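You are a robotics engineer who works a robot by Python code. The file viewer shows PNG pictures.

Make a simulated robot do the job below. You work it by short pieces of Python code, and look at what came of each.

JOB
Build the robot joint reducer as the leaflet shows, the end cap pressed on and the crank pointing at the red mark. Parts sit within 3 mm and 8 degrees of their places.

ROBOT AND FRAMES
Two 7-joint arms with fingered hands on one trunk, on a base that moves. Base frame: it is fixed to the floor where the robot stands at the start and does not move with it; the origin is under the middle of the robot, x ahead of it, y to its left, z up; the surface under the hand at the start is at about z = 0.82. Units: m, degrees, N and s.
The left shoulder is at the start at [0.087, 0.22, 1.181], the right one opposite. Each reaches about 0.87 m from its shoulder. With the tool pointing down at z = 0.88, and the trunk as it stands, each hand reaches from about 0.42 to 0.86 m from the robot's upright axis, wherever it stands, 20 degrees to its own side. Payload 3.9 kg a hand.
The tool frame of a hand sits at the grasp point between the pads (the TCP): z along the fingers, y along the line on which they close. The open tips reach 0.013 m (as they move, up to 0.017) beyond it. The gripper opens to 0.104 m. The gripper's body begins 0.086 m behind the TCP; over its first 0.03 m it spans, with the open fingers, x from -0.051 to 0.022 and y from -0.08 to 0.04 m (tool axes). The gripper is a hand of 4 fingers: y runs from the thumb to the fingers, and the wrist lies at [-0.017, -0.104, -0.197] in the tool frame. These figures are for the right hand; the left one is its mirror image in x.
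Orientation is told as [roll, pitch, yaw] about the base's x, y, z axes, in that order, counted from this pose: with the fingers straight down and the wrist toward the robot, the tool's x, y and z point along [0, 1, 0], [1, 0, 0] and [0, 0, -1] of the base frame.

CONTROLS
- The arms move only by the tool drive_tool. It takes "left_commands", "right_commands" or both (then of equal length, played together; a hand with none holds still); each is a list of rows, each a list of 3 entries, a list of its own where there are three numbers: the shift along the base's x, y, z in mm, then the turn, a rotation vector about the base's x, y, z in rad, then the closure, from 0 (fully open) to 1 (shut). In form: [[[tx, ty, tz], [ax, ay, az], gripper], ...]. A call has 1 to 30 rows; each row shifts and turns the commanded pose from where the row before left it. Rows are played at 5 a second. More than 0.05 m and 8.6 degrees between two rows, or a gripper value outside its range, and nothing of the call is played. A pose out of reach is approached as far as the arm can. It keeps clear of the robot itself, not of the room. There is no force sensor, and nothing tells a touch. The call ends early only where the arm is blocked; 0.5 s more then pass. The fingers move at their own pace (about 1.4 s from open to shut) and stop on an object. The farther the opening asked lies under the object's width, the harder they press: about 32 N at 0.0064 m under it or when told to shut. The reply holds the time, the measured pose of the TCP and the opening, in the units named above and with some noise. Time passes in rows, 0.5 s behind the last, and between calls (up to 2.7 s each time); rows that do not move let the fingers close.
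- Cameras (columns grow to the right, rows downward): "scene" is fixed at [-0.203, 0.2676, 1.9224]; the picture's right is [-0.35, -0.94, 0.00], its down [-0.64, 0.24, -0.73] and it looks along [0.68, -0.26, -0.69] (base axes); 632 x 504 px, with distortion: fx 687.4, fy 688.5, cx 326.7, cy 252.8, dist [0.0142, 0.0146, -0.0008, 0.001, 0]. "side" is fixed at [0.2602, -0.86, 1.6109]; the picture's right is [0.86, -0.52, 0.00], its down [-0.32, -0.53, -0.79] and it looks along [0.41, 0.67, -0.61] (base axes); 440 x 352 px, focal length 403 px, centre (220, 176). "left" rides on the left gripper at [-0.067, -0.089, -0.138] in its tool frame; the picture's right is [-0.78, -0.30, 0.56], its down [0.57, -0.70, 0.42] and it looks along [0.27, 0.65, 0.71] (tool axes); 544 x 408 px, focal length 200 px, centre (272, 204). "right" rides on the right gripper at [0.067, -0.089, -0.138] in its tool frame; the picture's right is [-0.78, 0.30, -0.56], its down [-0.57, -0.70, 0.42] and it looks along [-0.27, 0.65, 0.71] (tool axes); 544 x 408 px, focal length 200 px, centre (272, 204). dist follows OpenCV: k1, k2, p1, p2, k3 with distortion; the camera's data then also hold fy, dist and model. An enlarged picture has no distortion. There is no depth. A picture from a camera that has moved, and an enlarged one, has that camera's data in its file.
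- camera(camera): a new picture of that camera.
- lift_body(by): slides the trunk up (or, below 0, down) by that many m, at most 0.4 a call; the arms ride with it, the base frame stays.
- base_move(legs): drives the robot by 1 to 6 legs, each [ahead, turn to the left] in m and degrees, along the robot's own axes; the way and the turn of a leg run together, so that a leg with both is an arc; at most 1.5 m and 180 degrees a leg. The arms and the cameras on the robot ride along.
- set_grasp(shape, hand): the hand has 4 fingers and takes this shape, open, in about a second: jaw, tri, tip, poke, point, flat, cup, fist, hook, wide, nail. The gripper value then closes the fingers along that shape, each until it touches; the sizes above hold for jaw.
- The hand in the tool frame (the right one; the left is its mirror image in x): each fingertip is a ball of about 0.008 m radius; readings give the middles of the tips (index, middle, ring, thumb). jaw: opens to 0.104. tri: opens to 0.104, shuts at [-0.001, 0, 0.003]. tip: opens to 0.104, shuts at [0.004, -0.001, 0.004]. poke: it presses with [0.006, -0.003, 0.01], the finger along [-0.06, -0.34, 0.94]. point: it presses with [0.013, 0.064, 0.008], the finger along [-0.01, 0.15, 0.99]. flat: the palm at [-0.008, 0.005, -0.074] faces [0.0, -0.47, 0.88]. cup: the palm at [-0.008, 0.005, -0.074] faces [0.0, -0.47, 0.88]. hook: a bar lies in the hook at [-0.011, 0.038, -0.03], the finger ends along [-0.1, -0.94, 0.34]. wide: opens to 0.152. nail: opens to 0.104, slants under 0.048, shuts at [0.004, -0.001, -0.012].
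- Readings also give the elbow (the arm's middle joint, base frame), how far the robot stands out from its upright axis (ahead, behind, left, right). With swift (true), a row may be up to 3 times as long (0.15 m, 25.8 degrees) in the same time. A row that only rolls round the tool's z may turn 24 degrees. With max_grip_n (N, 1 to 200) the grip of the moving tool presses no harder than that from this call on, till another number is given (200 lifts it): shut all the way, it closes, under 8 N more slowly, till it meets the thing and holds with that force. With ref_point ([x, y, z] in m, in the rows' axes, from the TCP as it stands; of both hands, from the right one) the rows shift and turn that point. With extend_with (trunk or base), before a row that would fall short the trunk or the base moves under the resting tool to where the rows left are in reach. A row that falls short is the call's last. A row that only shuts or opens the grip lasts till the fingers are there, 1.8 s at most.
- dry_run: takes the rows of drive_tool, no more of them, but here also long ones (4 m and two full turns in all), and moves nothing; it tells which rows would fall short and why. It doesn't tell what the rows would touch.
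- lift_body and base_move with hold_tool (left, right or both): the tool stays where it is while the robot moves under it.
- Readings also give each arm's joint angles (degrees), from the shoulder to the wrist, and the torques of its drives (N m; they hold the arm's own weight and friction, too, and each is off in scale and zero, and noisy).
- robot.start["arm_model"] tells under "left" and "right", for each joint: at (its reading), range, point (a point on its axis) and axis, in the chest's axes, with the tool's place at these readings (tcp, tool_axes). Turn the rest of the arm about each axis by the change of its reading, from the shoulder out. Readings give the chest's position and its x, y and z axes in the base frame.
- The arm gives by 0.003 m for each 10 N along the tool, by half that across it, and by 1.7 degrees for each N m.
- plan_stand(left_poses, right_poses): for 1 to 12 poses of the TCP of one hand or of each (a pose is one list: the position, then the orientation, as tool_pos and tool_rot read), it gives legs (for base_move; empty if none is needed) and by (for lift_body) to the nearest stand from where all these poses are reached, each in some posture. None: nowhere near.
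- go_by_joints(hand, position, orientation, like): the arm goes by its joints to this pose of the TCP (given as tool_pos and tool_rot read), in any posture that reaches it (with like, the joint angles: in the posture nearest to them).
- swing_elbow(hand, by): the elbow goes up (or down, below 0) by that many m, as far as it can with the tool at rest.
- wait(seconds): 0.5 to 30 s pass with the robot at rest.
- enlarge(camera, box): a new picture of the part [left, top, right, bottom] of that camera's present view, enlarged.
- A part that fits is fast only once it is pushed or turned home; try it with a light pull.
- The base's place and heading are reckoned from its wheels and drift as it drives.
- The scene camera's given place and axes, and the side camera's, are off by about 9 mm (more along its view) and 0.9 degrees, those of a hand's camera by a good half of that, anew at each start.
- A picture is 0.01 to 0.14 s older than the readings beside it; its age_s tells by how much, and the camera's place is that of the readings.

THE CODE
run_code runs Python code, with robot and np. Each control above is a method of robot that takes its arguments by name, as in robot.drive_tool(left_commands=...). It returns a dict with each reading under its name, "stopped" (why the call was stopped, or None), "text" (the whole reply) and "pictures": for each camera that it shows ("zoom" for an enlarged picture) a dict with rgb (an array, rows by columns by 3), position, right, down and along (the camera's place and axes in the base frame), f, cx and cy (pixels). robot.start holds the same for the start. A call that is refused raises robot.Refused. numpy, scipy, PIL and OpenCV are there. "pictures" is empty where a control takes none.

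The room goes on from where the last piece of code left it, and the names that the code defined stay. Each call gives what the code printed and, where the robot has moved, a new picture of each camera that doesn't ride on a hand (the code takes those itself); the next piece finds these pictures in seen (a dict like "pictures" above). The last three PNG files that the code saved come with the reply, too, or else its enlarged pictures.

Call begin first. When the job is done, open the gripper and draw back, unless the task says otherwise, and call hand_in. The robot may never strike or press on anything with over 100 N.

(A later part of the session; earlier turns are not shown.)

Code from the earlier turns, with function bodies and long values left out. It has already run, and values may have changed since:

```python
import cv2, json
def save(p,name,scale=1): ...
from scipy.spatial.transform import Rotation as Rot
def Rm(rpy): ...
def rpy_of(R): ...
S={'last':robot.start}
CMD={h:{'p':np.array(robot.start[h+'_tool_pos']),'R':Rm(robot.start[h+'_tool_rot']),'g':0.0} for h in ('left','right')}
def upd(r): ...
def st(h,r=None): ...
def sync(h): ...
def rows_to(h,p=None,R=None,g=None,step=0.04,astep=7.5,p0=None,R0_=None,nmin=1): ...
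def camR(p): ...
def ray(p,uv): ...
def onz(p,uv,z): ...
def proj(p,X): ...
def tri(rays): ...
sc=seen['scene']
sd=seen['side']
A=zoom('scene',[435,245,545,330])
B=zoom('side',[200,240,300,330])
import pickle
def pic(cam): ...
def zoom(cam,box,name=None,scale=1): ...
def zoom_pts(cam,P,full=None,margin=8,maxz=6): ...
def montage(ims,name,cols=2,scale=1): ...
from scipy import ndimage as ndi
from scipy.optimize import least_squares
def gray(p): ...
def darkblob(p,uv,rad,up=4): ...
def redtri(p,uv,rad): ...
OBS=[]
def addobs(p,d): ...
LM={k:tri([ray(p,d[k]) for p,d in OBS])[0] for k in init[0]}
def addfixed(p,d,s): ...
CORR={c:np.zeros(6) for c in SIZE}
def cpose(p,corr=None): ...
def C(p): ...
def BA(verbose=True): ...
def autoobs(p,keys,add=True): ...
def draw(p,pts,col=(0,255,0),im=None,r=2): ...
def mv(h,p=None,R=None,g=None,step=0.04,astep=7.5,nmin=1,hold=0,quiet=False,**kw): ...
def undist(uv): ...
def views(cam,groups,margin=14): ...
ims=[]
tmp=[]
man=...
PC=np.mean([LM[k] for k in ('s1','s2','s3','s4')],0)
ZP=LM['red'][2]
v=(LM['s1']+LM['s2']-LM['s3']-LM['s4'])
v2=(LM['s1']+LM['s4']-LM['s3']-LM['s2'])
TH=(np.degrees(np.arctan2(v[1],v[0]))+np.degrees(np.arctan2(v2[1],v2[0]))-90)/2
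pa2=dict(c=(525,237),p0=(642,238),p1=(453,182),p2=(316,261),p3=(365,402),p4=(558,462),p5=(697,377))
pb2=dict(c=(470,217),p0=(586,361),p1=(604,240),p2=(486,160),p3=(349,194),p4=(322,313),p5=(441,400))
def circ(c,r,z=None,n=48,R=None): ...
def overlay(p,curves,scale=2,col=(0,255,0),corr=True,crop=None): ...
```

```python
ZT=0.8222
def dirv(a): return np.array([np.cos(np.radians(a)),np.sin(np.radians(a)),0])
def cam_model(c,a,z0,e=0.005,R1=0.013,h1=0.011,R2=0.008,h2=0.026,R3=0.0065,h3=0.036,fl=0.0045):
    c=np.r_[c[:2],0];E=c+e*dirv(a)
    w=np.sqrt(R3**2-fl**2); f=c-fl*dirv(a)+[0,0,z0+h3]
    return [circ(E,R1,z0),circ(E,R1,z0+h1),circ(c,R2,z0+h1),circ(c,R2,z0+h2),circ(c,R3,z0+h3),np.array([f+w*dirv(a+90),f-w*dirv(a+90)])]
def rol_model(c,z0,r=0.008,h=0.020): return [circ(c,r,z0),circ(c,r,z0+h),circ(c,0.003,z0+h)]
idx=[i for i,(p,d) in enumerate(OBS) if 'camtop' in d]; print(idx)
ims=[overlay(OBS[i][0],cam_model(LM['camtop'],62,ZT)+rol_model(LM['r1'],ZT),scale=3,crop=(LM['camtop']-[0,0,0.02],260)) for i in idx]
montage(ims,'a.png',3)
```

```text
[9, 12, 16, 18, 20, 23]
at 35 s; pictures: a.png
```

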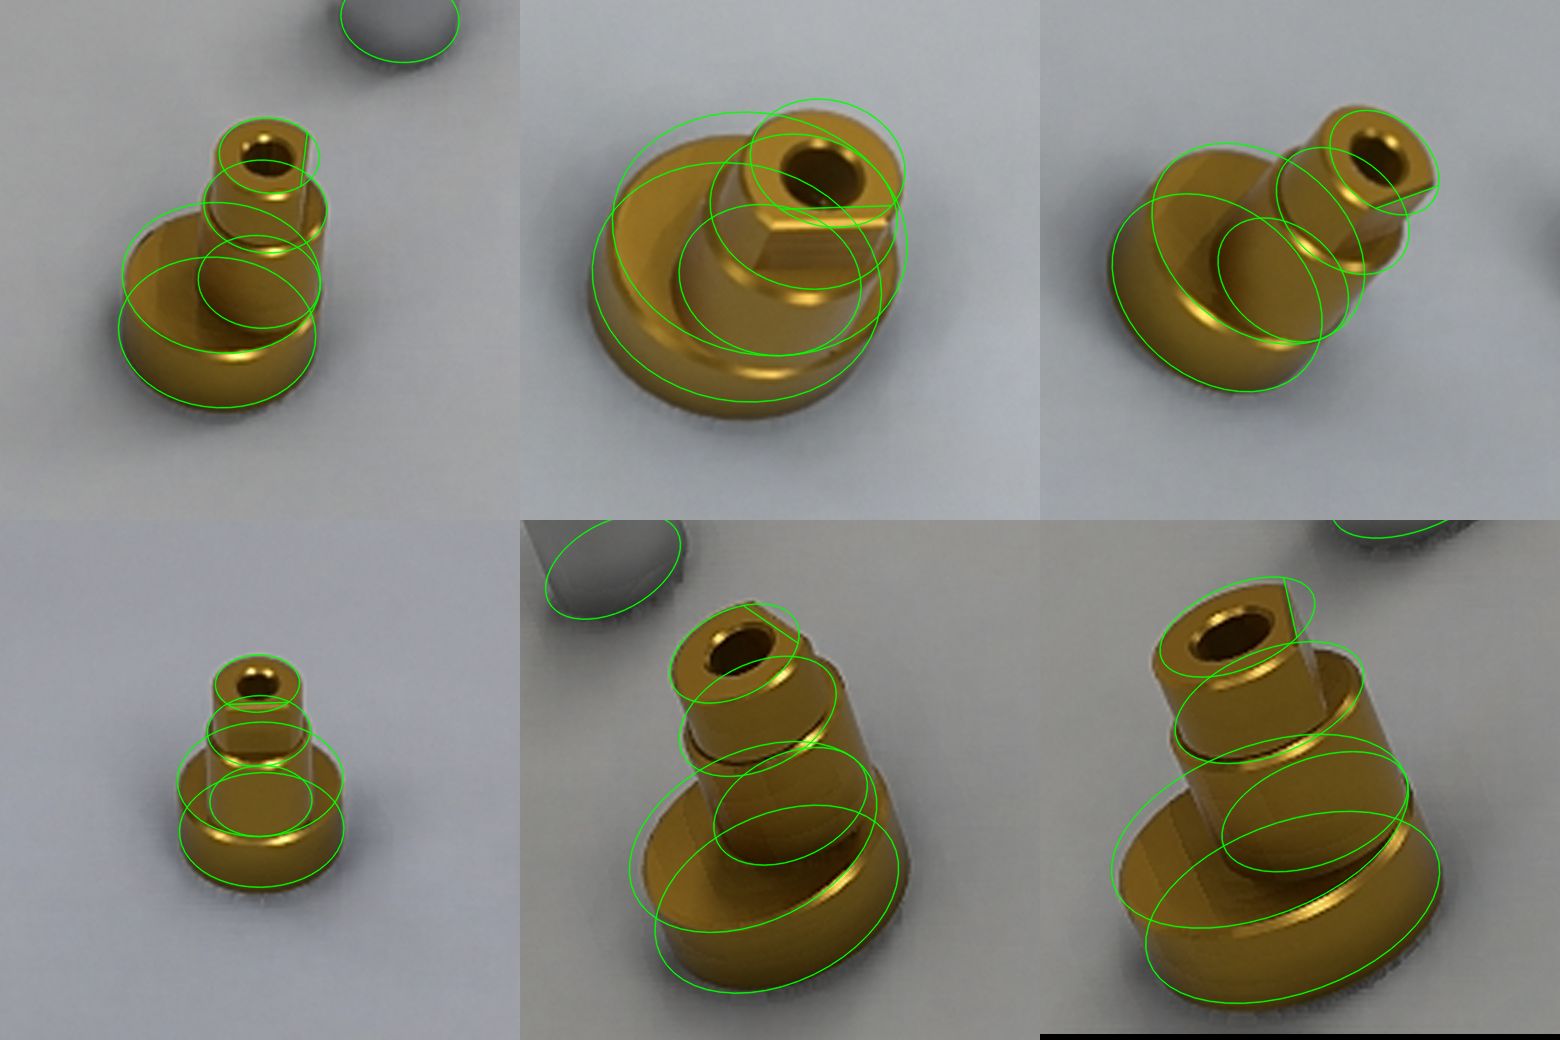

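```python
from scipy.spatial import ConvexHull
def colscore(p,kind):
    im=np.asarray(p['rgb'],float); r,g,b=im[...,0],im[...,1],im[...,2]; s=r+g+b+30
    if kind=='brass': return (r-b)/s/0.36
    if kind=='blue': return (b-r)/s/0.34
    if kind=='orange': return (r-b)/s/0.45
    if kind=='red': return (r-g)/s/0.5
def contour(p,kind,X=None,rad=0.05,thr=0.45,up=3,darkrej=None,allc=False):
    s=colscore(p,kind); s=cv2.resize(cv2.GaussianBlur(s,(0,0),0.6),None,fx=up,fy=up,interpolation=cv2.INTER_LINEAR)
    m=(s>thr).astype(np.uint8)
    cs,_=cv2.findContours(m,cv2.RETR_LIST if allc else cv2.RETR_EXTERNAL,cv2.CHAIN_APPROX_NONE)
    pts=np.concatenate([(c[:,0]+.5)/up for c in cs if len(c)>60])[::4]
    H,W=p['rgb'].shape[:2]; pts=pts[(pts[:,0]>2)&(pts[:,1]>2)&(pts[:,0]<W-2)&(pts[:,1]<H-2)]
    if X is not None:
        q=C(p); sc_=q['f']/(camR(q)@(X-q['position']))[2]; pts=pts[np.linalg.norm(pts-proj(q,X),axis=1)<rad*sc_]
    if darkrej:
        g=gray(p); dk=ndi.binary_opening((g<darkrej)&(colscore(p,kind)<0.25),iterations=1); dk=ndi.binary_dilation(dk,iterations=5)
        pts=pts[~dk[pts[:,1].astype(int),pts[:,0].astype(int)]]
    return pts
def sdf_hull(P2,pts):
    eq=ConvexHull(P2).equations; return (pts@eq[:,:2].T+eq[:,2]).max(1)
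def cylpts(r,z0,z1,cx=0,cy=0,ch=0.0005,flat=None,n=48):
    P=np.concatenate([circ([cx,cy,z0],r-ch,n=n)[:-1],circ([cx,cy,z0+ch],r,n=n)[:-1],circ([cx,cy,z1-ch],r,n=n)[:-1],circ([cx,cy,z1],r-ch,n=n)[:-1]])
    if flat is not None: P[:,0]=np.maximum(P[:,0],-flat)
    return P
def cam_solids(e,R1,h1,R2,h2,R3,h3,fl): return [cylpts(R1,0,h1,e),cylpts(R2,h1-0.002,h2),cylpts(R3,h2-0.002,h3,flat=fl)]
def Rz(a): return Rot.from_euler('z',a,degrees=True).as_matrix()
def sil_res(q,solids,t,R,pts):
    sc_=q['f']/(camR(q)@(t-q['position']))[2]
    return np.min([sdf_hull(proj(q,s@R.T+t),pts) for s in solids],0)/sc_*1000
vs=[(C(OBS[i][0]),contour(OBS[i][0],'brass',LM['camtop']-[0,0,0.02],0.04),OBS[i][1]['camtop']) for i in idx]
def f(x):
    out=[]
    for j,(q,pts,_) in enumerate(vs):
        sh=x[12+2*j:14+2*j]
        out+=list(sil_res(q,cam_solids(*x[4:12]/1000),x[:3]/1000,Rz(x[3]),pts+sh)/0.2*np.sqrt(60/len(pts)))+list(sh/(1.5 if q['cam'] in('left','right') else 0.5))
    return np.array(out)
x0=np.r_[LM['camtop'][:2]*1000,822,64,4.5,13,10,8.2,26,7,36,4.8,np.zeros(12)]
s=least_squares(f,x0,loss='soft_l1',diff_step=None,x_scale=1); print(s.x.round(2),np.sqrt(np.mean(s.fun**2)))
print(np.sqrt(np.diag(np.linalg.inv(s.jac.T@s.jac)))[:12].round(2))
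CAMFIT=s.x.copy()
```

```text
[ 6.4565e+02 -1.4306e+02  8.2114e+02  6.4320e+01  4.6000e+00  1.2180e+01
  1.2420e+01  7.5800e+00  2.7460e+01  6.5700e+00  3.7700e+01  4.5000e+00
  9.6000e-01  3.0000e-01 -8.1000e-01 -3.6600e+00  1.4900e+00  1.8900e+00
 -1.5000e+00 -1.2500e+00 -2.1000e-01  5.9000e-01  1.8400e+00 -2.0800e+00] 1.5805139475207302
[0.35 0.31 0.49 0.62 0.05 0.03 0.12 0.04 0.2  0.05 0.11 0.07]
at 35 s; pictures: none, as the robot has not moved
```

```python
mv('left',[0.50,0.10,1.05],Rm([0,0,-40]))
mv('right',[0.58,-0.27,0.99],Rm([0,0,0]),hold=3)
ims=[]
for shape in ('tri','tip'):
    upd(robot.set_grasp(shape=shape,hand='right')); CMD['right']['g']=0
    for g in (0,0.3,0.5,0.6,0.7,0.8,0.85,0.9,1.0):
        r=mv('right',g=g,quiet=True); print(shape,g,r['right_gripper_width'],r['right_fingertips'],r['right_tool_pos'])
        if g==0.85:
            T=np.array(r['right_tool_pos']); P=T+np.array([[0.04,0.04,0.07],[-0.04,-0.04,-0.02]])
            for cam in ('right','left','scene'):
                ims.append(zoom_pts(cam,P,C(pic(cam)),margin=10))
montage(ims,'a.png',3,0.85)
```

```text
left pos [0.4981, 0.0993, 1.0493] rot [0.0, 0.3, -40.2] w 0.1038 stop None t 36.9 err mm [-1.9 -0.7 -0.7]
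right pos [0.5791, -0.2656, 0.9893] rot [-0.1, 0.2, -0.2] w 0.1037 stop None t 38.9 err mm [-0.9  4.4 -0.7]
tri 0 0.1038 [[0.0122, 0.0576, 0.0028], [-0.0116, 0.0604, 0.0045], [-0.0303, -0.0071, -0.0526], [-0.0006, -0.0605, 0.0006]] [0.5788, -0.266, 0.9895]
tri 0.3 0.0737 [[0.0115, 0.0438, 0.0048], [-0.0112, 0.0444, 0.0034], [-0.0306, -0.0077, -0.0546], [-0.0005, -0.0448, 0.0027]] [0.5788, -0.2659, 0.9895]
tri 0.5 0.0514 [[0.0101, 0.0339, 0.0043], [-0.0114, 0.0326, 0.0033], [-0.0304, -0.0069, -0.0528], [-0.0004, -0.0343, 0.0031]] [0.5788, -0.2659, 0.9895]
tri 0.6 0.0383 [[0.0094, 0.0271, 0.0041], [-0.0111, 0.0267, 0.0033], [-0.0301, -0.0075, -0.0539], [0.0004, -0.0237, 0.002]] [0.5788, -0.2659, 0.9895]
tri 0.7 0.0304 [[0.0088, 0.0226, 0.0035], [-0.011, 0.0228, 0.003], [-0.0299, -0.0071, -0.0527], [0.0003, -0.0243, 0.0037]] [0.5788, -0.2659, 0.9895]
tri 0.8 0.0213 [[0.0079, 0.0147, 0.0031], [-0.0108, 0.0148, 0.0016], [-0.0313, -0.0075, -0.0565], [0.0011, -0.0107, 0.0006]] [0.5788, -0.2659, 0.9895]
tri 0.85 0.0155 [[0.0085, 0.0138, 0.0039], [-0.0105, 0.0137, 0.0027], [-0.0313, -0.0075, -0.0565], [0.0008, -0.0102, 0.0015]] [0.5788, -0.2659, 0.9895]
tri 0.9 0.0106 [[0.0073, 0.0108, 0.0027], [-0.011, 0.0105, 0.0031], [-0.0297, -0.0074, -0.0552], [-0.0004, -0.009, 0.0019]] [0.5788, -0.2659, 0.9895]
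tri 1.0 0.0 [[0.0073, 0.0051, 0.0036], [-0.0105, 0.0042, 0.0024], [-0.0297, -0.0074, -0.0552], [-0.0017, -0.0036, 0.0029]] [0.5788, -0.2659, 0.9895]
tip 0 0.0922 [[0.0123, 0.0584, 0.0026], [-0.0104, -0.004, -0.0444], [-0.03, -0.007, -0.0549], [0.0001, -0.0598, 0.0008]] [0.5788, -0.2659, 0.9895]
tip 0.3 0.0715 [[0.0118, 0.0426, 0.0039], [-0.0105, -0.0031, -0.0456], [-0.03, -0.007, -0.0549], [-0.0005, -0.0455, 0.0032]] [0.5788, -0.2659, 0.9895]
tip 0.5 0.0513 [[0.01, 0.0324, 0.0054], [-0.0105, -0.0031, -0.0456], [-0.03, -0.007, -0.0549], [-0.0004, -0.0343, 0.0031]] [0.5788, -0.2659, 0.9895]
tip 0.6 0.0418 [[0.0091, 0.0268, 0.0038], [-0.0105, -0.0035, -0.0449], [-0.0298, -0.0065, -0.0529], [0.0006, -0.0298, 0.0033]] [0.5788, -0.2659, 0.9895]
tip 0.7 0.0281 [[0.0089, 0.0222, 0.0034], [-0.0106, -0.003, -0.0466], [-0.0302, -0.0073, -0.0536], [0.0001, -0.023, 0.0035]] [0.5788, -0.2659, 0.9895]
tip 0.8 0.0199 [[0.0075, 0.0171, 0.003], [-0.0109, -0.004, -0.0455], [-0.0302, -0.0073, -0.0536], [-0.0002, -0.02, 0.0029]] [0.5788, -0.2659, 0.9895]
tip 0.85 0.0164 [[0.0079, 0.0127, 0.0032], [-0.0109, -0.004, -0.0455], [-0.0302, -0.0073, -0.0536], [0.0004, -0.0135, 0.0028]] [0.5788, -0.2659, 0.9895]
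tip 0.9 0.0121 [[0.007, 0.0061, 0.0016], [-0.0109, -0.0036, -0.047], [-0.03, -0.0072, -0.055], [0.0008, -0.0068, 0.0007]] [0.5788, -0.2659, 0.9895]
tip 1.0 0.0 [[0.0067, 0.0023, 0.0038], [-0.011, -0.003, -0.0482], [-0.03, -0.0072, -0.055], [-0.002, -0.0033, 0.0019]] [0.5788, -0.2659, 0.9895]
at 59 s; pictures: scene, side, a.png
```

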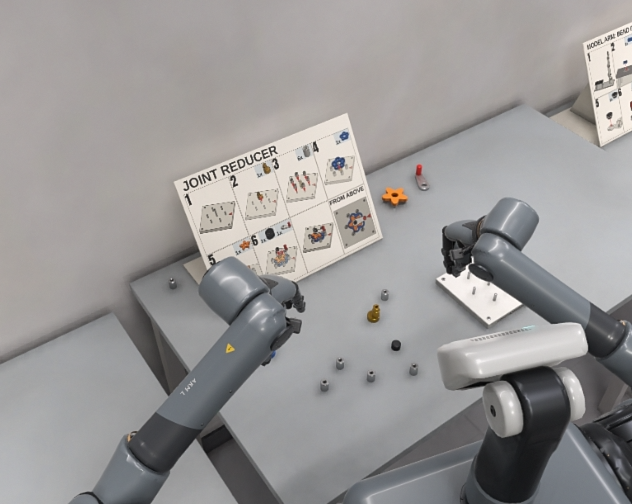

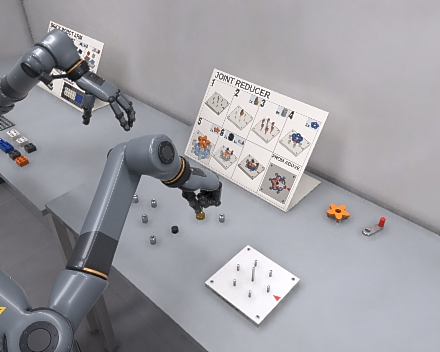

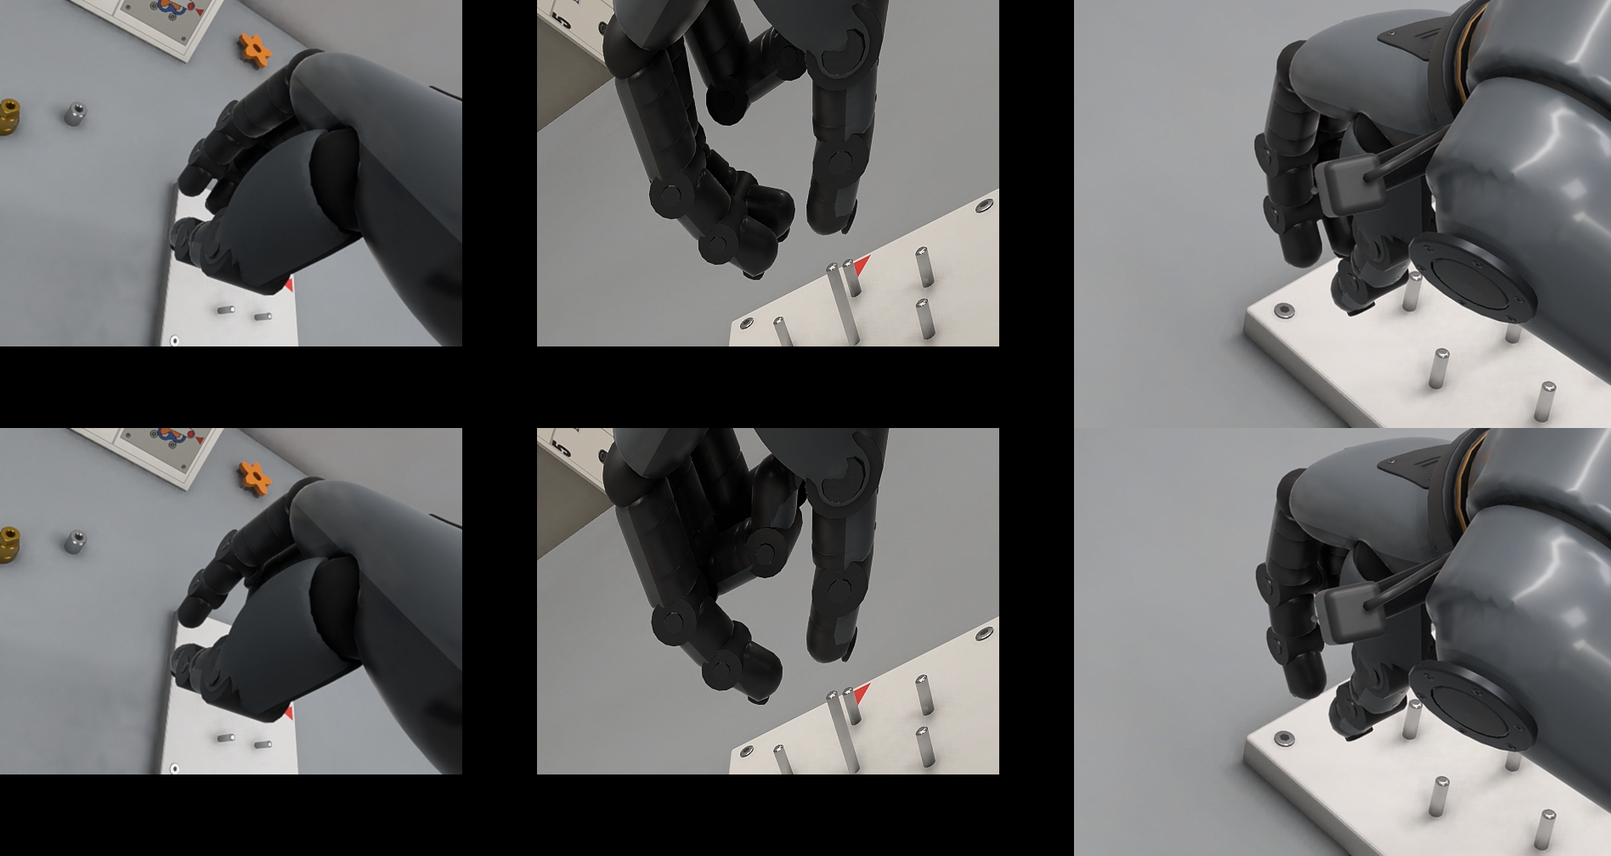

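```python
def meas(h):
    r=S['last']; return np.array(r[h+'_tool_pos']),Rm(r[h+'_tool_rot'])
def servo(h,p,R=None,tol=0.0004,atol=0.3,n=5,gain=1.0,quiet=False,axes=(1,1,1)):
    p=np.array(p,float)
    for i in range(n+1):
        pm,Rme=meas(h); e=(p-pm)*axes; er=Rot.from_matrix(R@Rme.T).as_rotvec() if R is not None else np.zeros(3)
        if not quiet: print('  servo',i,(e*1000).round(1),np.degrees(er).round(2))
        if (np.abs(e).max()<=tol and np.degrees(np.abs(er).max())<=atol) or i==n: break
        mv(h,CMD[h]['p']+gain*e,Rot.from_rotvec(er*gain).as_matrix()@CMD[h]['R'],nmin=2,hold=1,quiet=True)
    return e
upd(robot.set_grasp(shape='tri',hand='right')); CMD['right']['g']=0
mv('right',g=0.55)
r=upd(robot.wait(seconds=1)); print(r['right_fingertips'],r['right_gripper_width'])
servo('right',[0.58,-0.27,0.99],Rm([0,0,0]))
print(CMD['right']['p'])
def dry(h,poses):
    p0,Ra=CMD[h]['p'],CMD[h]['R'];rows=[]
    for p,R in poses:
        rr,p0,Ra,_=rows_to(h,p,R,step=0.3,astep=45,p0=p0,R0_=Ra); rows+=rr
    t=robot.dry_run(**{h+'_commands':rows})['text']; print(len(rows),t)
cx=np.array([0.646,-0.1431,0])
for y1 in (60,75,90):
    dry('right',[(cx+[0,0,0.95],Rm([0,0,y1])),(cx+[0,0,0.845],Rm([0,0,y1])),(cx+[0,0,0.95],Rm([0,0,y1])),([PC[0],PC[1],0.95],Rm([0,0,y1-138])),([PC[0],PC[1],0.86],Rm([0,0,y1-138]))])
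```

```text
right pos [0.5788, -0.2659, 0.9895] rot [-0.1, 0.1, -0.2] w 0.0457 stop None t 61.2 err mm [-1.2  4.1 -0.5]
[[0.0106, 0.0306, 0.0048], [-0.011, 0.0308, 0.0038], [-0.0297, -0.0069, -0.0541], [0.0, -0.0324, 0.0035]] 0.0459
  servo 0 [ 1.2 -4.1  0.5] [ 0.1 -0.1  0.2]
  servo 1 [-2.3  2.3 -0.4] [ 0.1 -0.1  0.2]
  servo 2 [-0.7  0.   0.6] [ 0.1 -0.1 -0.4]
  servo 3 [ 1.2  0.6 -0.4] [-0.3  0.1  0.1]
  servo 4 [ 0.4 -0.3 -0.5] [ 0.1 -0.3  0.1]
  servo 5 [-2.2  1.8  0.6] [0.4 0.4 0. ]
[ 0.5798 -0.2715  0.9898]
9 every row is in reach
right fingertips at the last pose, as now bent (base frame): [[0.658, -0.431, 0.856], [0.638, -0.436, 0.856], [0.612, -0.403, 0.914], [0.635, -0.372, 0.857]]
9 every row is in reach
right fingertips at the last pose, as now bent (base frame): [[0.665, -0.426, 0.856], [0.646, -0.436, 0.856], [0.612, -0.411, 0.914], [0.628, -0.375, 0.857]]
9 every row is in reach
right fingertips at the last pose, as now bent (base frame): [[0.67, -0.42, 0.856], [0.655, -0.434, 0.856], [0.615, -0.418, 0.914], [0.621, -0.379, 0.857]]
at 66 s; pictures: scene, side
```

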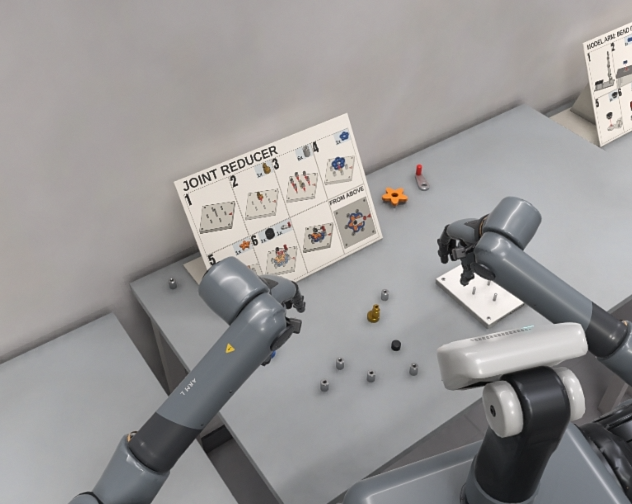

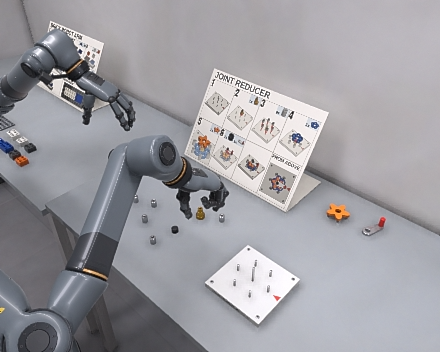

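```python
def err(h):
    pm,Rme=meas(h); return ((pm-CMD[h]['p'])*1000).round(1),np.degrees(Rot.from_matrix(Rme@CMD[h]['R'].T).as_rotvec()).round(2),S['last']['time'],S['last']['chest position'],S['last'][h+'_elbow']
print(err('right'))
for i in range(3):
    upd(robot.wait(seconds=1)); print('wait',err('right'))
for i in range(2):
    mv('right',nmin=4,quiet=True); print('zero',err('right'))
for d in ([0,0,-0.005],)*4+([0.001,0,0],)*4+([0,0.001,0],)*4:
    mv('right',CMD['right']['p']+d,nmin=3,hold=2,quiet=True); print(d,err('right'))
```

```text
(array([ 2.4, -0.3, -0.4]), array([-0.5,  0.1, -0.2]), 65.9, [0.0002, 0.0003, 1.1716], [0.2028, -0.4387, 1.0279])
wait (array([ 2.4, -0.4, -0.4]), array([-0.5,  0.1, -0.2]), 66.9, [0.0002, 0.0002, 1.1716], [0.2028, -0.4387, 1.0279])
wait (array([ 2.4, -0.4, -0.4]), array([-0.5,  0.1, -0.2]), 67.9, [0.0002, 0.0002, 1.1716], [0.2028, -0.4387, 1.0279])
wait (array([ 2.4, -0.4, -0.4]), array([-0.5,  0.1, -0.2]), 68.9, [0.0002, 0.0002, 1.1716], [0.2028, -0.4387, 1.0279])
zero (array([ 2.4, -0.4, -0.4]), array([-0.5,  0.1, -0.2]), 69.7, [0.0002, 0.0002, 1.1716], [0.2028, -0.4387, 1.0279])
zero (array([ 2.4, -0.4, -0.4]), array([-0.5,  0.1, -0.2]), 70.6, [0.0002, 0.0002, 1.1716], [0.2028, -0.4387, 1.0279])
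[0, 0, -0.005] (array([-0.1, -0.6,  0.6]), array([-0.5,  0.1, -0.2]), 71.7, [0.0002, 0.0003, 1.1716], [0.2023, -0.4394, 1.0243])
[0, 0, -0.005] (array([ 1.5,  0.9, -0.3]), array([-0.5,  0.1, -0.2]), 72.8, [0.0002, 0.0002, 1.1716], [0.1977, -0.4414, 1.0235])
[0, 0, -0.005] (array([0.9, 0.3, 0.3]), array([-0.5,  0.1, -0.2]), 73.9, [0.0001, 0.0002, 1.1716], [0.1975, -0.4405, 1.0194])
[0, 0, -0.005] (array([ 0.9, -0.6,  0.7]), array([-0.5,  0.1, -0.2]), 75.0, [0.0002, 0.0002, 1.1716], [0.1932, -0.4403, 1.0195])
[0.001, 0, 0] (array([ 2. , -0.2, -0.7]), array([-0.5,  0.1, -0.2]), 76.1, [0.0002, 0.0002, 1.1716], [0.1961, -0.4416, 1.0188])
[0.001, 0, 0] (array([ 0.6,  0.8, -2.1]), array([-0.5,  0.1, -0.2]), 77.3, [0.0002, 0.0002, 1.1716], [0.195, -0.4371, 1.0182])
[0.001, 0, 0] (array([ 1.8,  1.2, -0.9]), array([-0.5,  0.1, -0.2]), 78.4, [0.0002, 0.0002, 1.1716], [0.2, -0.4361, 1.0174])
[0.001, 0, 0] (array([ 0.8,  1.2, -0.9]), array([-0.5,  0.1, -0.2]), 79.5, [0.0002, 0.0002, 1.1716], [0.2, -0.4361, 1.0174])
[0, 0.001, 0] (array([1.5, 0.9, 0.9]), array([-0.5,  0.1, -0.2]), 80.6, [0.0002, 0.0002, 1.1716], [0.1955, -0.4358, 1.0204])
[0, 0.001, 0] (array([ 1.4,  0.8, -0.2]), array([-0.5,  0.1, -0.2]), 81.7, [0.0001, 0.0002, 1.1716], [0.1998, -0.4404, 1.0215])
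[0, 0.001, 0] (array([ 0. , -1.2, -1.5]), array([-0.5,  0.1, -0.2]), 82.8, [0.0002, 0.0002, 1.1716], [0.2005, -0.4385, 1.0206])
[0, 0.001, 0] (array([ 0. , -2.1, -1.4]), array([-0.5,  0.1, -0.2]), 83.9, [0.0002, 0.0002, 1.1716], [0.2005, -0.4385, 1.0206])
at 84 s; pictures: scene, side
```

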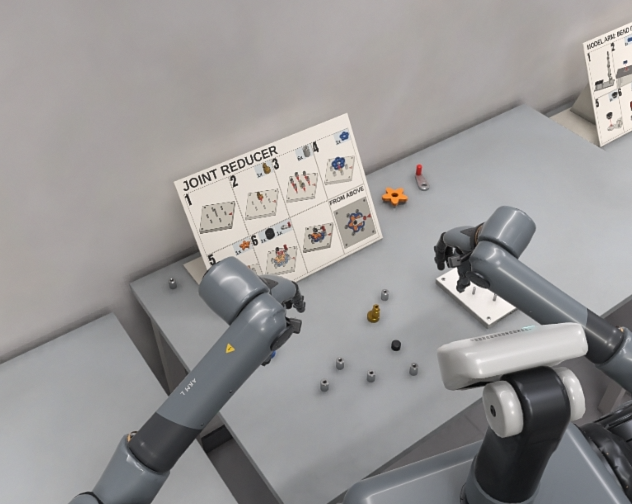

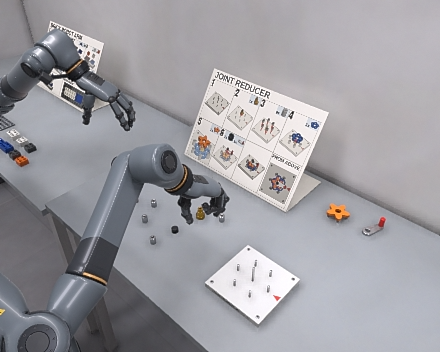

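```python
CAMAX={'right':np.array([[-0.78,0.30,-0.56],[-0.57,-0.70,0.42],[-0.27,0.65,0.71]]),'left':np.array([[-0.78,-0.30,0.56],[0.57,-0.70,0.42],[0.27,0.65,0.71]])}
for d in ([0,0,0],[0,0,0.005],[0.001,0,0],[0.001,0,0],[0.001,0,0],[0,0.001,0],[0,0.001,0],[0,0.001,0],[0,-0.001,0],[0,-0.001,0],[0,0,-0.003],[0,0,-0.003]):
    mv('right',CMD['right']['p']+d,nmin=3,hold=2,quiet=True)
    f=pic('right'); z=zoom_pts('right',np.array([LM['r1'],LM['camtop']]),C(f),margin=14); o=autoobs(z,['r1','camtop'],add=False)
    Rc=CMD['right']['R']; pm,Rme=meas('right')
    q=C(z)
    print(d,'read-cmd',err('right')[0],'campos in cmd tool',(Rc.T@(f['position']-CMD['right']['p'])*1000).round(1),'axes',(camR(f)@Rc)[2].round(4),'vis resid',[((onz(q,o[k],LM[k][2])-LM[k])*1000).round(2)[:2] for k in o])
```

```text
[0, 0, 0] read-cmd [ 0.  -2.2 -1.4] campos in cmd tool [  67.4  -87.9 -137.8] axes [-0.2739  0.6453  0.7131] vis resid [array([1.66, 0.57]), array([1.45, 0.83])]
[0, 0, 0.005] read-cmd [ 0.3 -0.9 -0.3] campos in cmd tool [  68.1  -87.9 -136.9] axes [-0.2745  0.6462  0.7121] vis resid [array([ 1.53, -0.24]), array([ 1.4 , -0.09])]
[0.001, 0, 0] read-cmd [ 1.1 -0.9 -0.2] campos in cmd tool [  66.6  -87.9 -136. ] axes [-0.2744  0.6453  0.7129] vis resid [array([ 0.43, -1.38]), array([ 0.42, -1.35])]
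[0.001, 0, 0] read-cmd [ 0.3 -0.5 -0.7] campos in cmd tool [  67.8  -88.9 -137.9] axes [-0.2719  0.6459  0.7134] vis resid [array([ 0.72, -0.15]), array([ 0.56, -0.04])]
[0.001, 0, 0] read-cmd [ 0.1  0.1 -1.1] campos in cmd tool [  68.6  -89.2 -137.3] axes [-0.2737  0.6438  0.7145] vis resid [array([-0.78,  0.33]), array([-0.71,  0.43])]
[0, 0.001, 0] read-cmd [ 0.4  1.1 -0.5] campos in cmd tool [  69.6  -89.6 -136.9] axes [-0.2735  0.6452  0.7134] vis resid [array([0.03, 1.04]), array([0.05, 1.19])]
[0, 0.001, 0] read-cmd [ 0.5  0.  -0.5] campos in cmd tool [  68.5  -89.6 -136.9] axes [-0.2733  0.6453  0.7134] vis resid [array([-0.04,  1.04]), array([-0.01,  1.16])]
[0, 0.001, 0] read-cmd [ 0.2  0.2 -1.3] campos in cmd tool [  68.5  -88.1 -136.7] axes [-0.2721  0.6448  0.7143] vis resid [array([0.45, 1.62]), array([0.5 , 1.59])]
[0, -0.001, 0] read-cmd [0.8 1.  0.7] campos in cmd tool [  68.2  -88.1 -138.1] axes [-0.273   0.6457  0.7131] vis resid [array([1.16, 0.08]), array([1.03, 0.24])]
[0, -0.001, 0] read-cmd [ 0.7  0.  -0.1] campos in cmd tool [  68.2  -89.4 -137. ] axes [-0.2717  0.6456  0.7137] vis resid [array([-0.76,  0.51]), array([-0.77,  0.48])]
[0, 0, -0.003] read-cmd [-0.5 -0.5 -0.7] campos in cmd tool [  67.6  -89.  -138.3] axes [-0.2721  0.645   0.7141] vis resid [array([0.87, 0.  ]), array([0.79, 0.16])]
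[0, 0, -0.003] read-cmd [ 0.6  0.4 -0.8] campos in cmd tool [  66.8  -89.  -138.1] axes [-0.2739  0.6443  0.7141] vis resid [array([ 0.47, -1.22]), array([ 0.35, -0.98])]
at 97 s; pictures: scene, side, 181_zoom.png, 184_zoom.png, 187_zoom.png
```

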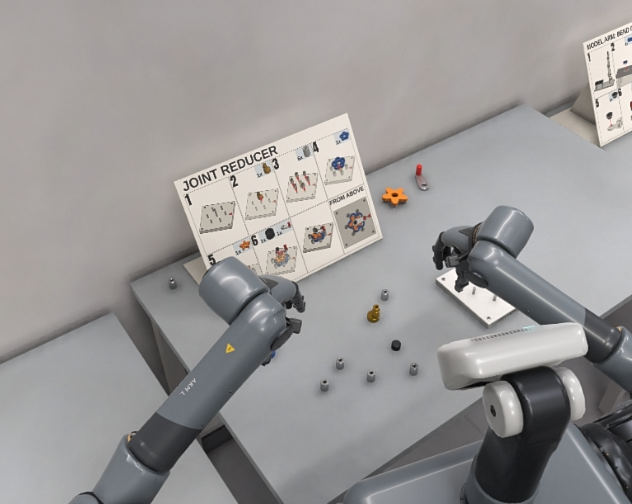

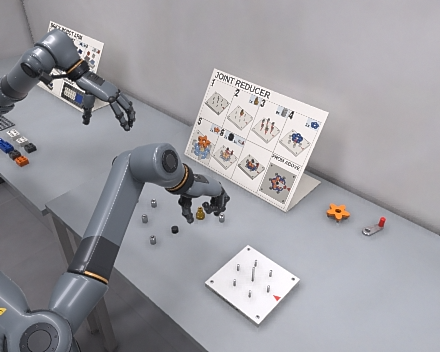

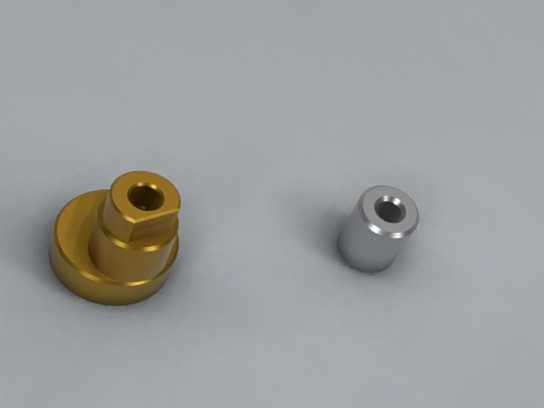

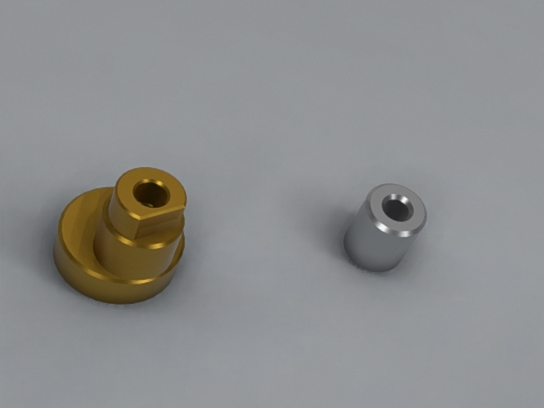

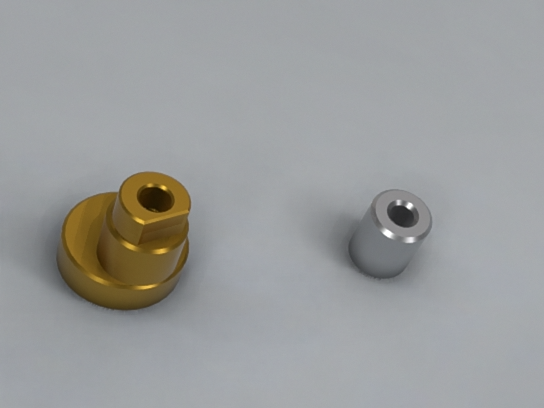

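```python
HE={'right':[], 'left':[]}
data=[]
for d in ([0,0,0],[0,0,0.005],[0.001,0,0],[0.001,0,0],[0.001,0,0],[0,0.001,0],[0,0.001,0],[0,0.001,0],[0,-0.001,0],[0,-0.001,0],[0,0,-0.003],[0,0,-0.003],[0,0,-0.02],[0,-0.02,0],[0,0.02,0],[0,0,0.02]):
    mv('right',CMD['right']['p']+d,nmin=3,hold=2,quiet=True)
    f=pic('right'); z=zoom_pts('right',np.array([LM['r1'],LM['camtop']]),C(f),margin=14); o=autoobs(z,['r1','camtop'],add=False)
    data.append((d,CMD['right']['p'].copy(),CMD['right']['R'].copy(),z,o,meas('right')))
tp=np.mean([Rc.T@(z['position']-pc) for d,pc,Rc,z,o,m in data],0); tR=Rot.from_matrix([camR(z)@Rc for d,pc,Rc,z,o,m in data]).mean().as_matrix()
print(tp,tR)
for d,pc,Rc,z,o,m in data:
    R=tR@Rc.T; q=C(dict(z,position=pc+Rc@tp,right=R[0],down=R[1],along=R[2]))
    print(d,'cmd-based',[((onz(q,o[k],LM[k][2])-LM[k])*1000).round(2)[:2] for k in o],'read-cmd',((m[0]-pc)*1000).round(1))
save({'rgb':np.zeros((8,8,3))},'a.png')
```

```text
[ 0.06758029 -0.08896164 -0.13738619] [[-0.77312945  0.29404224 -0.56196976]
 [-0.57238302 -0.70515204  0.41849526]
 [-0.27321884  0.64521296  0.7134786 ]]
[0, 0, 0] cmd-based [array([ 0.32, -0.27]), array([ 0.22, -0.18])] read-cmd [ 0.6  0.5 -0.6]
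[0, 0, 0.005] cmd-based [array([-0.05, -0.25]), array([-0.17, -0.08])] read-cmd [ 2.2  1.1 -0.1]
[0.001, 0, 0] cmd-based [array([ 0.24, -0.7 ]), array([ 0.22, -0.64])] read-cmd [1.7 1.6 0.3]
[0.001, 0, 0] cmd-based [array([ 0.37, -0.27]), array([ 0.29, -0.12])] read-cmd [ 0.8  0.2 -1.1]
[0.001, 0, 0] cmd-based [array([ 0.9 , -1.26]), array([ 0.82, -1.09])] read-cmd [-1.1  0.6 -0.4]
[0, 0.001, 0] cmd-based [array([ 0.15, -0.21]), array([ 0.18, -0.2 ])] read-cmd [-0.2 -1.  -0.2]
[0, 0.001, 0] cmd-based [array([-0.3 , -0.17]), array([-0.32, -0.12])] read-cmd [-0.3 -1.2  0.6]
[0, 0.001, 0] cmd-based [array([ 0.36, -0.38]), array([ 0.32, -0.29])] read-cmd [-1.  -0.5  0.5]
[0, -0.001, 0] cmd-based [array([-0.25, -0.15]), array([-0.3 , -0.03])] read-cmd [ 0.2 -1.2 -0.8]
[0, -0.001, 0] cmd-based [array([-0.31, -1.08]), array([-0.35, -0.98])] read-cmd [ 0.2 -0.2 -0.8]
[0, 0, -0.003] cmd-based [array([-0.68, -0.63]), array([-0.69, -0.62])] read-cmd [0.3 0.4 0.5]
[0, 0, -0.003] cmd-based [array([ 0.06, -0.46]), array([ 0.01, -0.39])] read-cmd [-0.3  0.6 -2. ]
[0, 0, -0.02] cmd-based [array([ 0.45, -0.32]), array([ 0.37, -0.21])] read-cmd [ 0.4 -0.8 -1.4]
[0, -0.02, 0] cmd-based [array([-0.21,  0.12]), array([-0.32,  0.17])] read-cmd [ 0.7 -0.6 -1.2]
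[0, 0.02, 0] cmd-based [array([-0.49, -0.22]), array([-0.41, -0.33])] read-cmd [0.2 0.  0.9]
[0, 0, 0.02] cmd-based [array([ 0.  , -0.35]), array([-0.07, -0.2 ])] read-cmd [ 1.3  0.  -0.1]
at 115 s; pictures: scene, side, a.png
```

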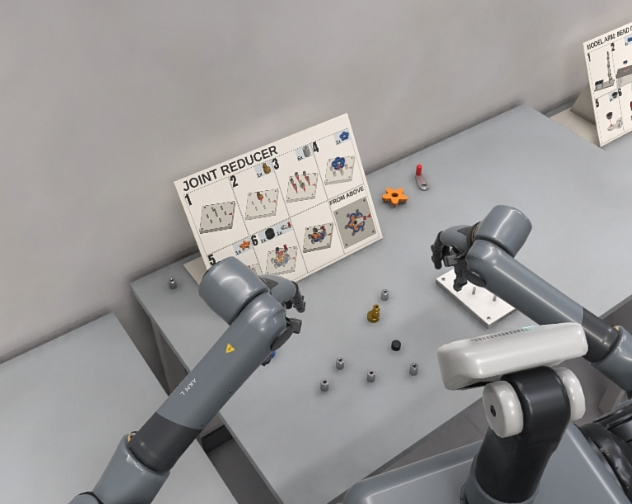

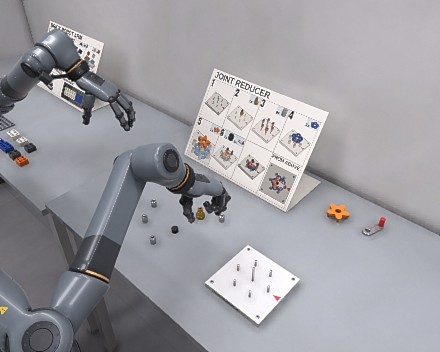

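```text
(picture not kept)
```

```python
ZT=0.8215
MNT={'right':(tp,tR)}
def cmdcam(z):
    h=z['cam']
    if h not in MNT: return z
    tp,tR=MNT[h];R=tR@CMD[h]['R'].T
    return dict(z,position=CMD[h]['p']+CMD[h]['R']@tp,right=R[0],down=R[1],along=R[2])
def look(cam,X,half=0.03,usecmd=True):
    X=np.array(X,float)
    if cam in('scene','side'): f=dict(sc if cam=='scene' else sd,cam=cam)
    else: f=pic(cam)
    q=C(f); s=q['f']/(camR(q)@(X-q['position']))[2]
    z=zoom_pts(cam,X[None],q,margin=half*s)
    return cmdcam(z) if usecmd else z
def slow(h,p=None,R=None,g=None,step=0.006,hold=2,**kw): return mv(h,p,R,g,step=step,astep=3,nmin=3,hold=hold,**kw)
GOFF=np.array([-0.001,0.0015,0])
camxy=np.array([0.6460,-0.1431,0]); R1=Rm([0,0,75])
mv('left',[0.47,0.13,1.0],Rm([0,0,-20]))
mv('right',camxy+[0,0,0.93]-R1@GOFF,R1,g=0.58,step=0.03,astep=6,hold=2)
slow('right',camxy+[0,0,0.8475]-R1@GOFF,step=0.008)
print(S['last']['right_fingertips'])
X=camxy+[0,0,0.845]
ims=[look(c,X,0.035) for c in ('right','left','scene','side')]; montage(ims,'a.png')
```

```text
left pos [0.4699, 0.1303, 0.9981] rot [-0.1, -0.2, -20.2] w 0.1038 stop None t 115.8 err mm [-0.1  0.3 -1.9]
right pos [0.6443, -0.1433, 0.9314] rot [0.0, 0.4, 75.2] w 0.0445 stop None t 119.0 err mm [-0.3  1.   1.4]
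right pos [0.6446, -0.1438, 0.847] rot [-0.1, 0.3, 75.0] w 0.0445 stop None t 121.9 err mm [-0.   0.5 -0.5]
[[0.0092, 0.03, 0.0048], [-0.0111, 0.0306, 0.0047], [-0.0297, -0.0069, -0.0541], [0.0002, -0.0306, 0.003]]
at 122 s; pictures: scene, side, a.png
```

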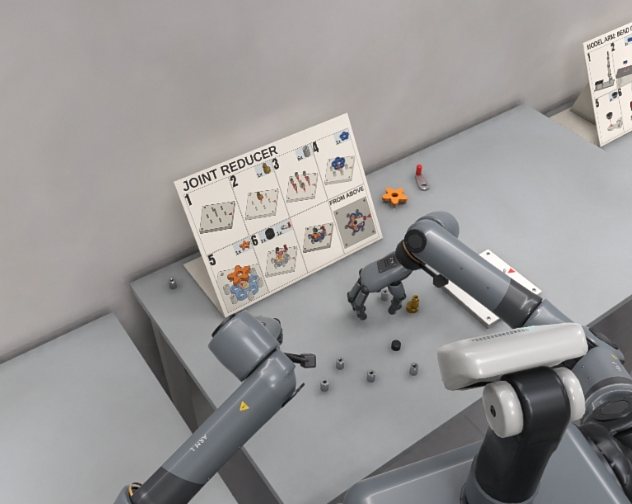

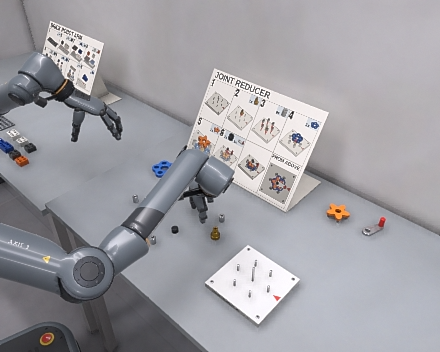

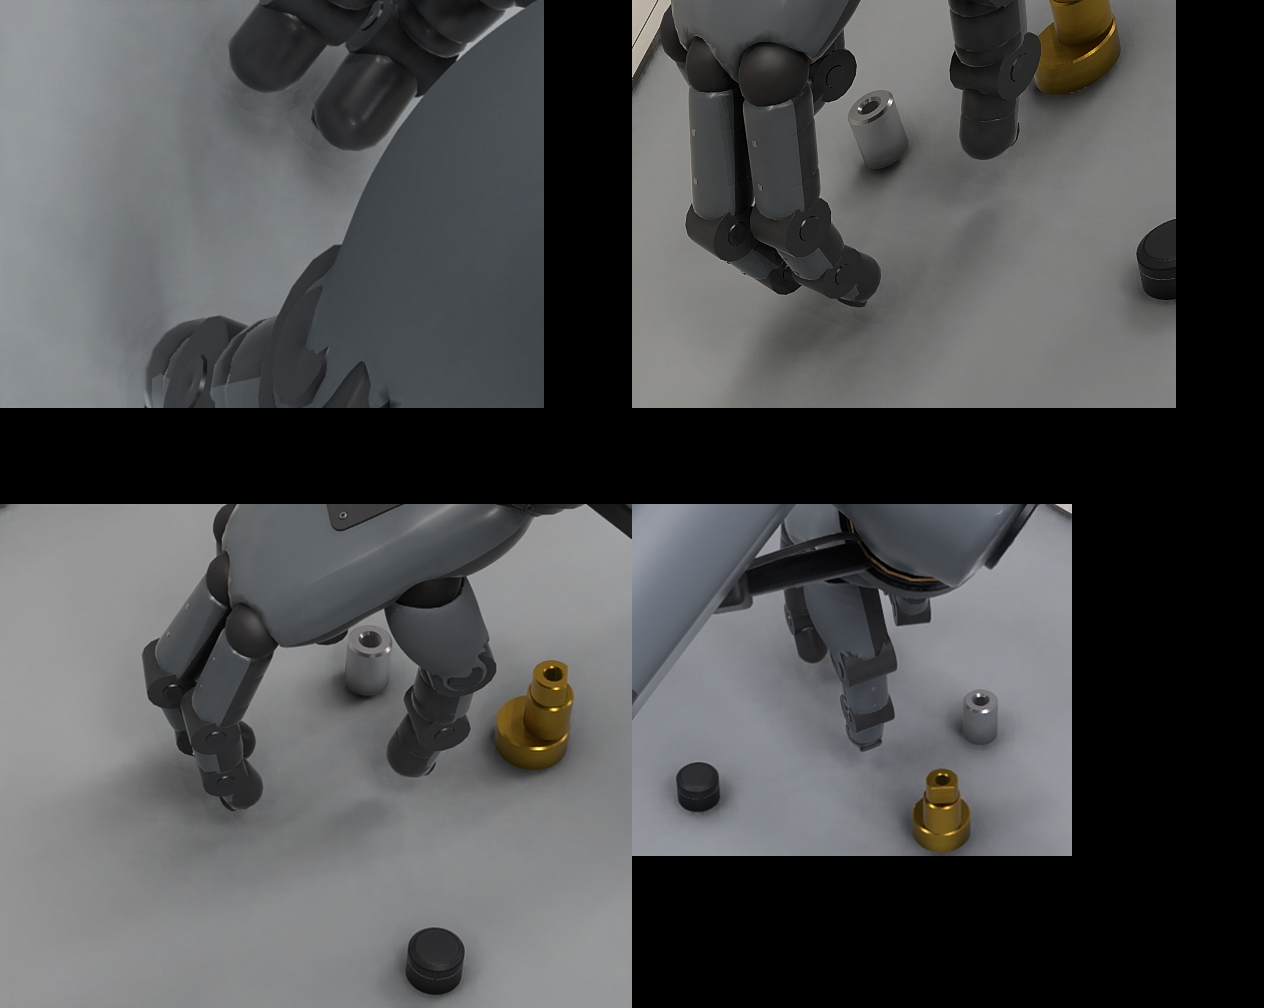

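```python
z_sc,z_sd=ims[2],ims[3]
X,e=tri([ray(C(z_sc),(551.5,673.5-504)),ray(C(z_sd),(942.5-632,779.5-504))]);print(X,e)
slow('right',CMD['right']['p']+[0,0,0.10],step=0.015)
LM['cam2']=X
ims=[];vs2=[]
for c in ('right','left','scene','side'):
    z=look(c,X-[0,0,0.018],0.03); o=autoobs(z,['cam2','r1'],add=False); vs2.append((z,o)); ims.append(overlay(z,cam_model(X,64.3,ZT,e=0.0046,h1=0.0105,R3=0.007)+rol_model(LM['r1'],ZT),1))
    print(c,{k:onz(C(z),uv,0.8575 if k=='cam2' else 0.8416).round(4) for k,uv in o.items()})
montage(ims,'a.png')
```

```text
[ 0.64355777 -0.2301047   0.85735333] [0.00029211136834103173, 0.0002921113683409303]
right pos [0.6454, -0.1443, 0.9468] rot [-0.1, 0.3, 75.0] w 0.0445 stop None t 123.7 err mm [ 0.8 -0.  -0.7]
right {'cam2': array([ 0.6444, -0.2301,  0.8575])}
left {'cam2': array([ 0.6432, -0.2296,  0.8575]), 'r1': array([ 0.692 , -0.1821,  0.8416])}
scene {'cam2': array([ 0.643 , -0.2306,  0.8575]), 'r1': array([ 0.6921, -0.1835,  0.8416])}
side {'cam2': array([ 0.643 , -0.2307,  0.8575]), 'r1': array([ 0.692 , -0.1833,  0.8416])}
at 124 s; pictures: scene, side, a.png
```

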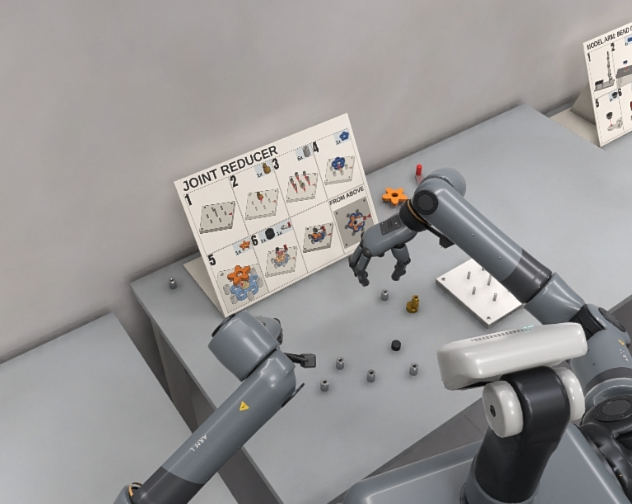

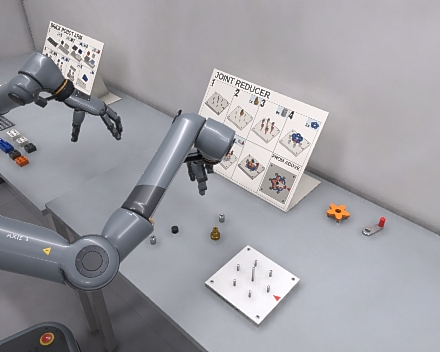

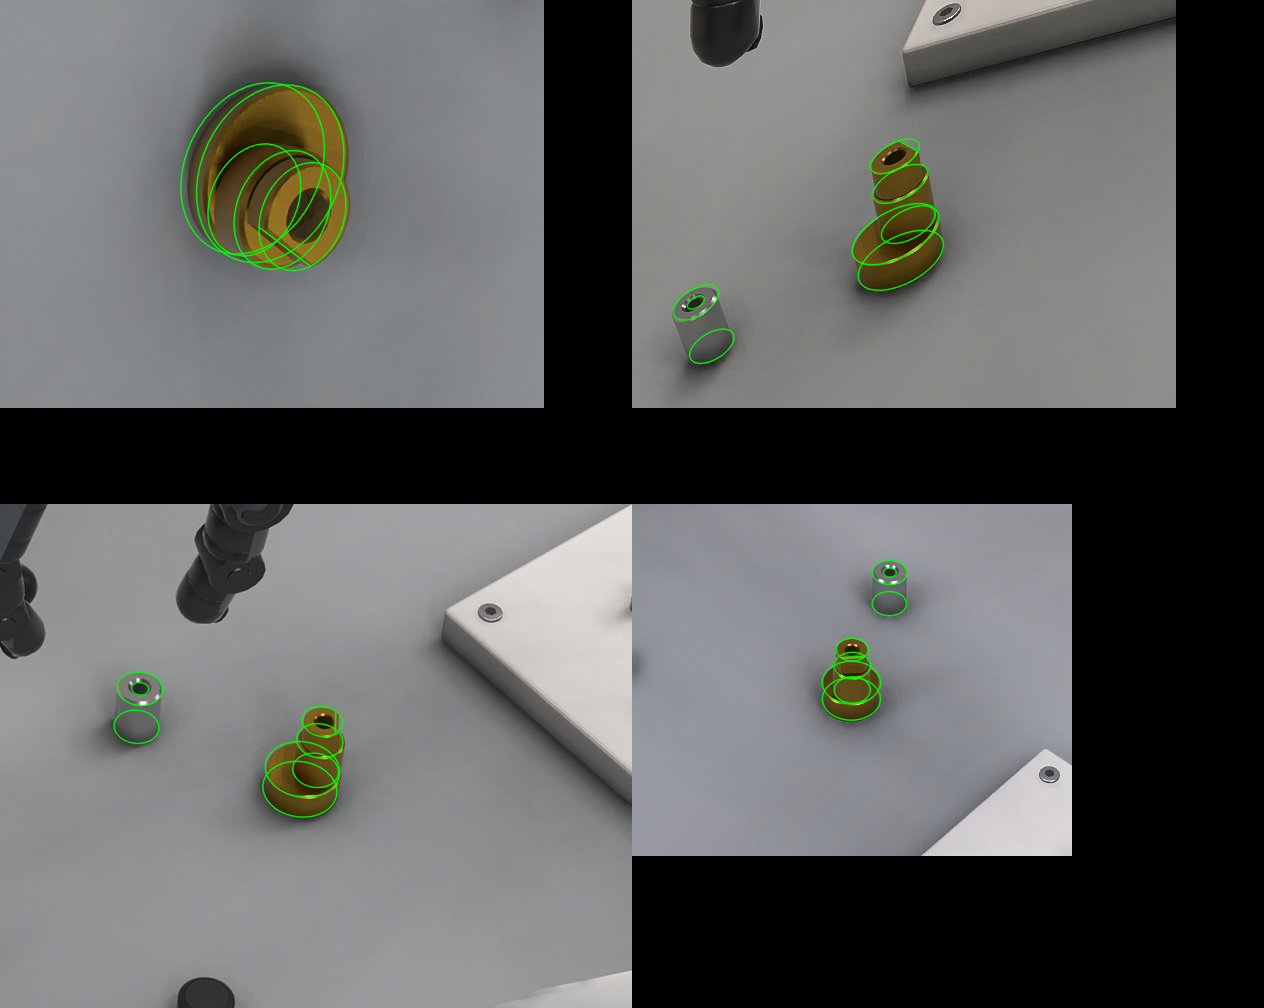

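```python
camxy=np.array([0.6430,-0.2304,0])
mv('right',camxy+[0,0,0.91]-R1@GOFF,R1,step=0.02,hold=2)
z=look('scene',LM['cam2'],0.03); o=autoobs(z,['cam2'],add=False); print({k:onz(C(z),uv,0.8575).round(4) for k,uv in o.items()})
z=look('left',LM['cam2'],0.03); o=autoobs(z,['cam2'],add=False); P=onz(C(z),o['cam2'],0.8575);print(P)
if np.linalg.norm(P[:2]-camxy[:2])<0.003:
    slow('right',camxy+[0,0,0.8475]-R1@GOFF,step=0.008)
X=camxy+[0,0,0.845]
ims=[look(c,X,0.035) for c in ('right','left','scene','side')]; montage(ims,'a.png')
```

```text
right pos [0.6416, -0.2318, 0.9113] rot [-0.1, 0.3, 75.0] w 0.0445 stop None t 125.3 err mm [-0.  -0.2  1.3]
{'cam2': array([ 0.643 , -0.2306,  0.8575])}
[ 0.64318486 -0.22950298  0.8575    ]
right pos [0.6413, -0.2315, 0.8473] rot [-0.1, 0.3, 75.0] w 0.0445 stop None t 127.3 err mm [-0.3  0.1 -0.2]
at 127 s; pictures: scene, side, a.png
```

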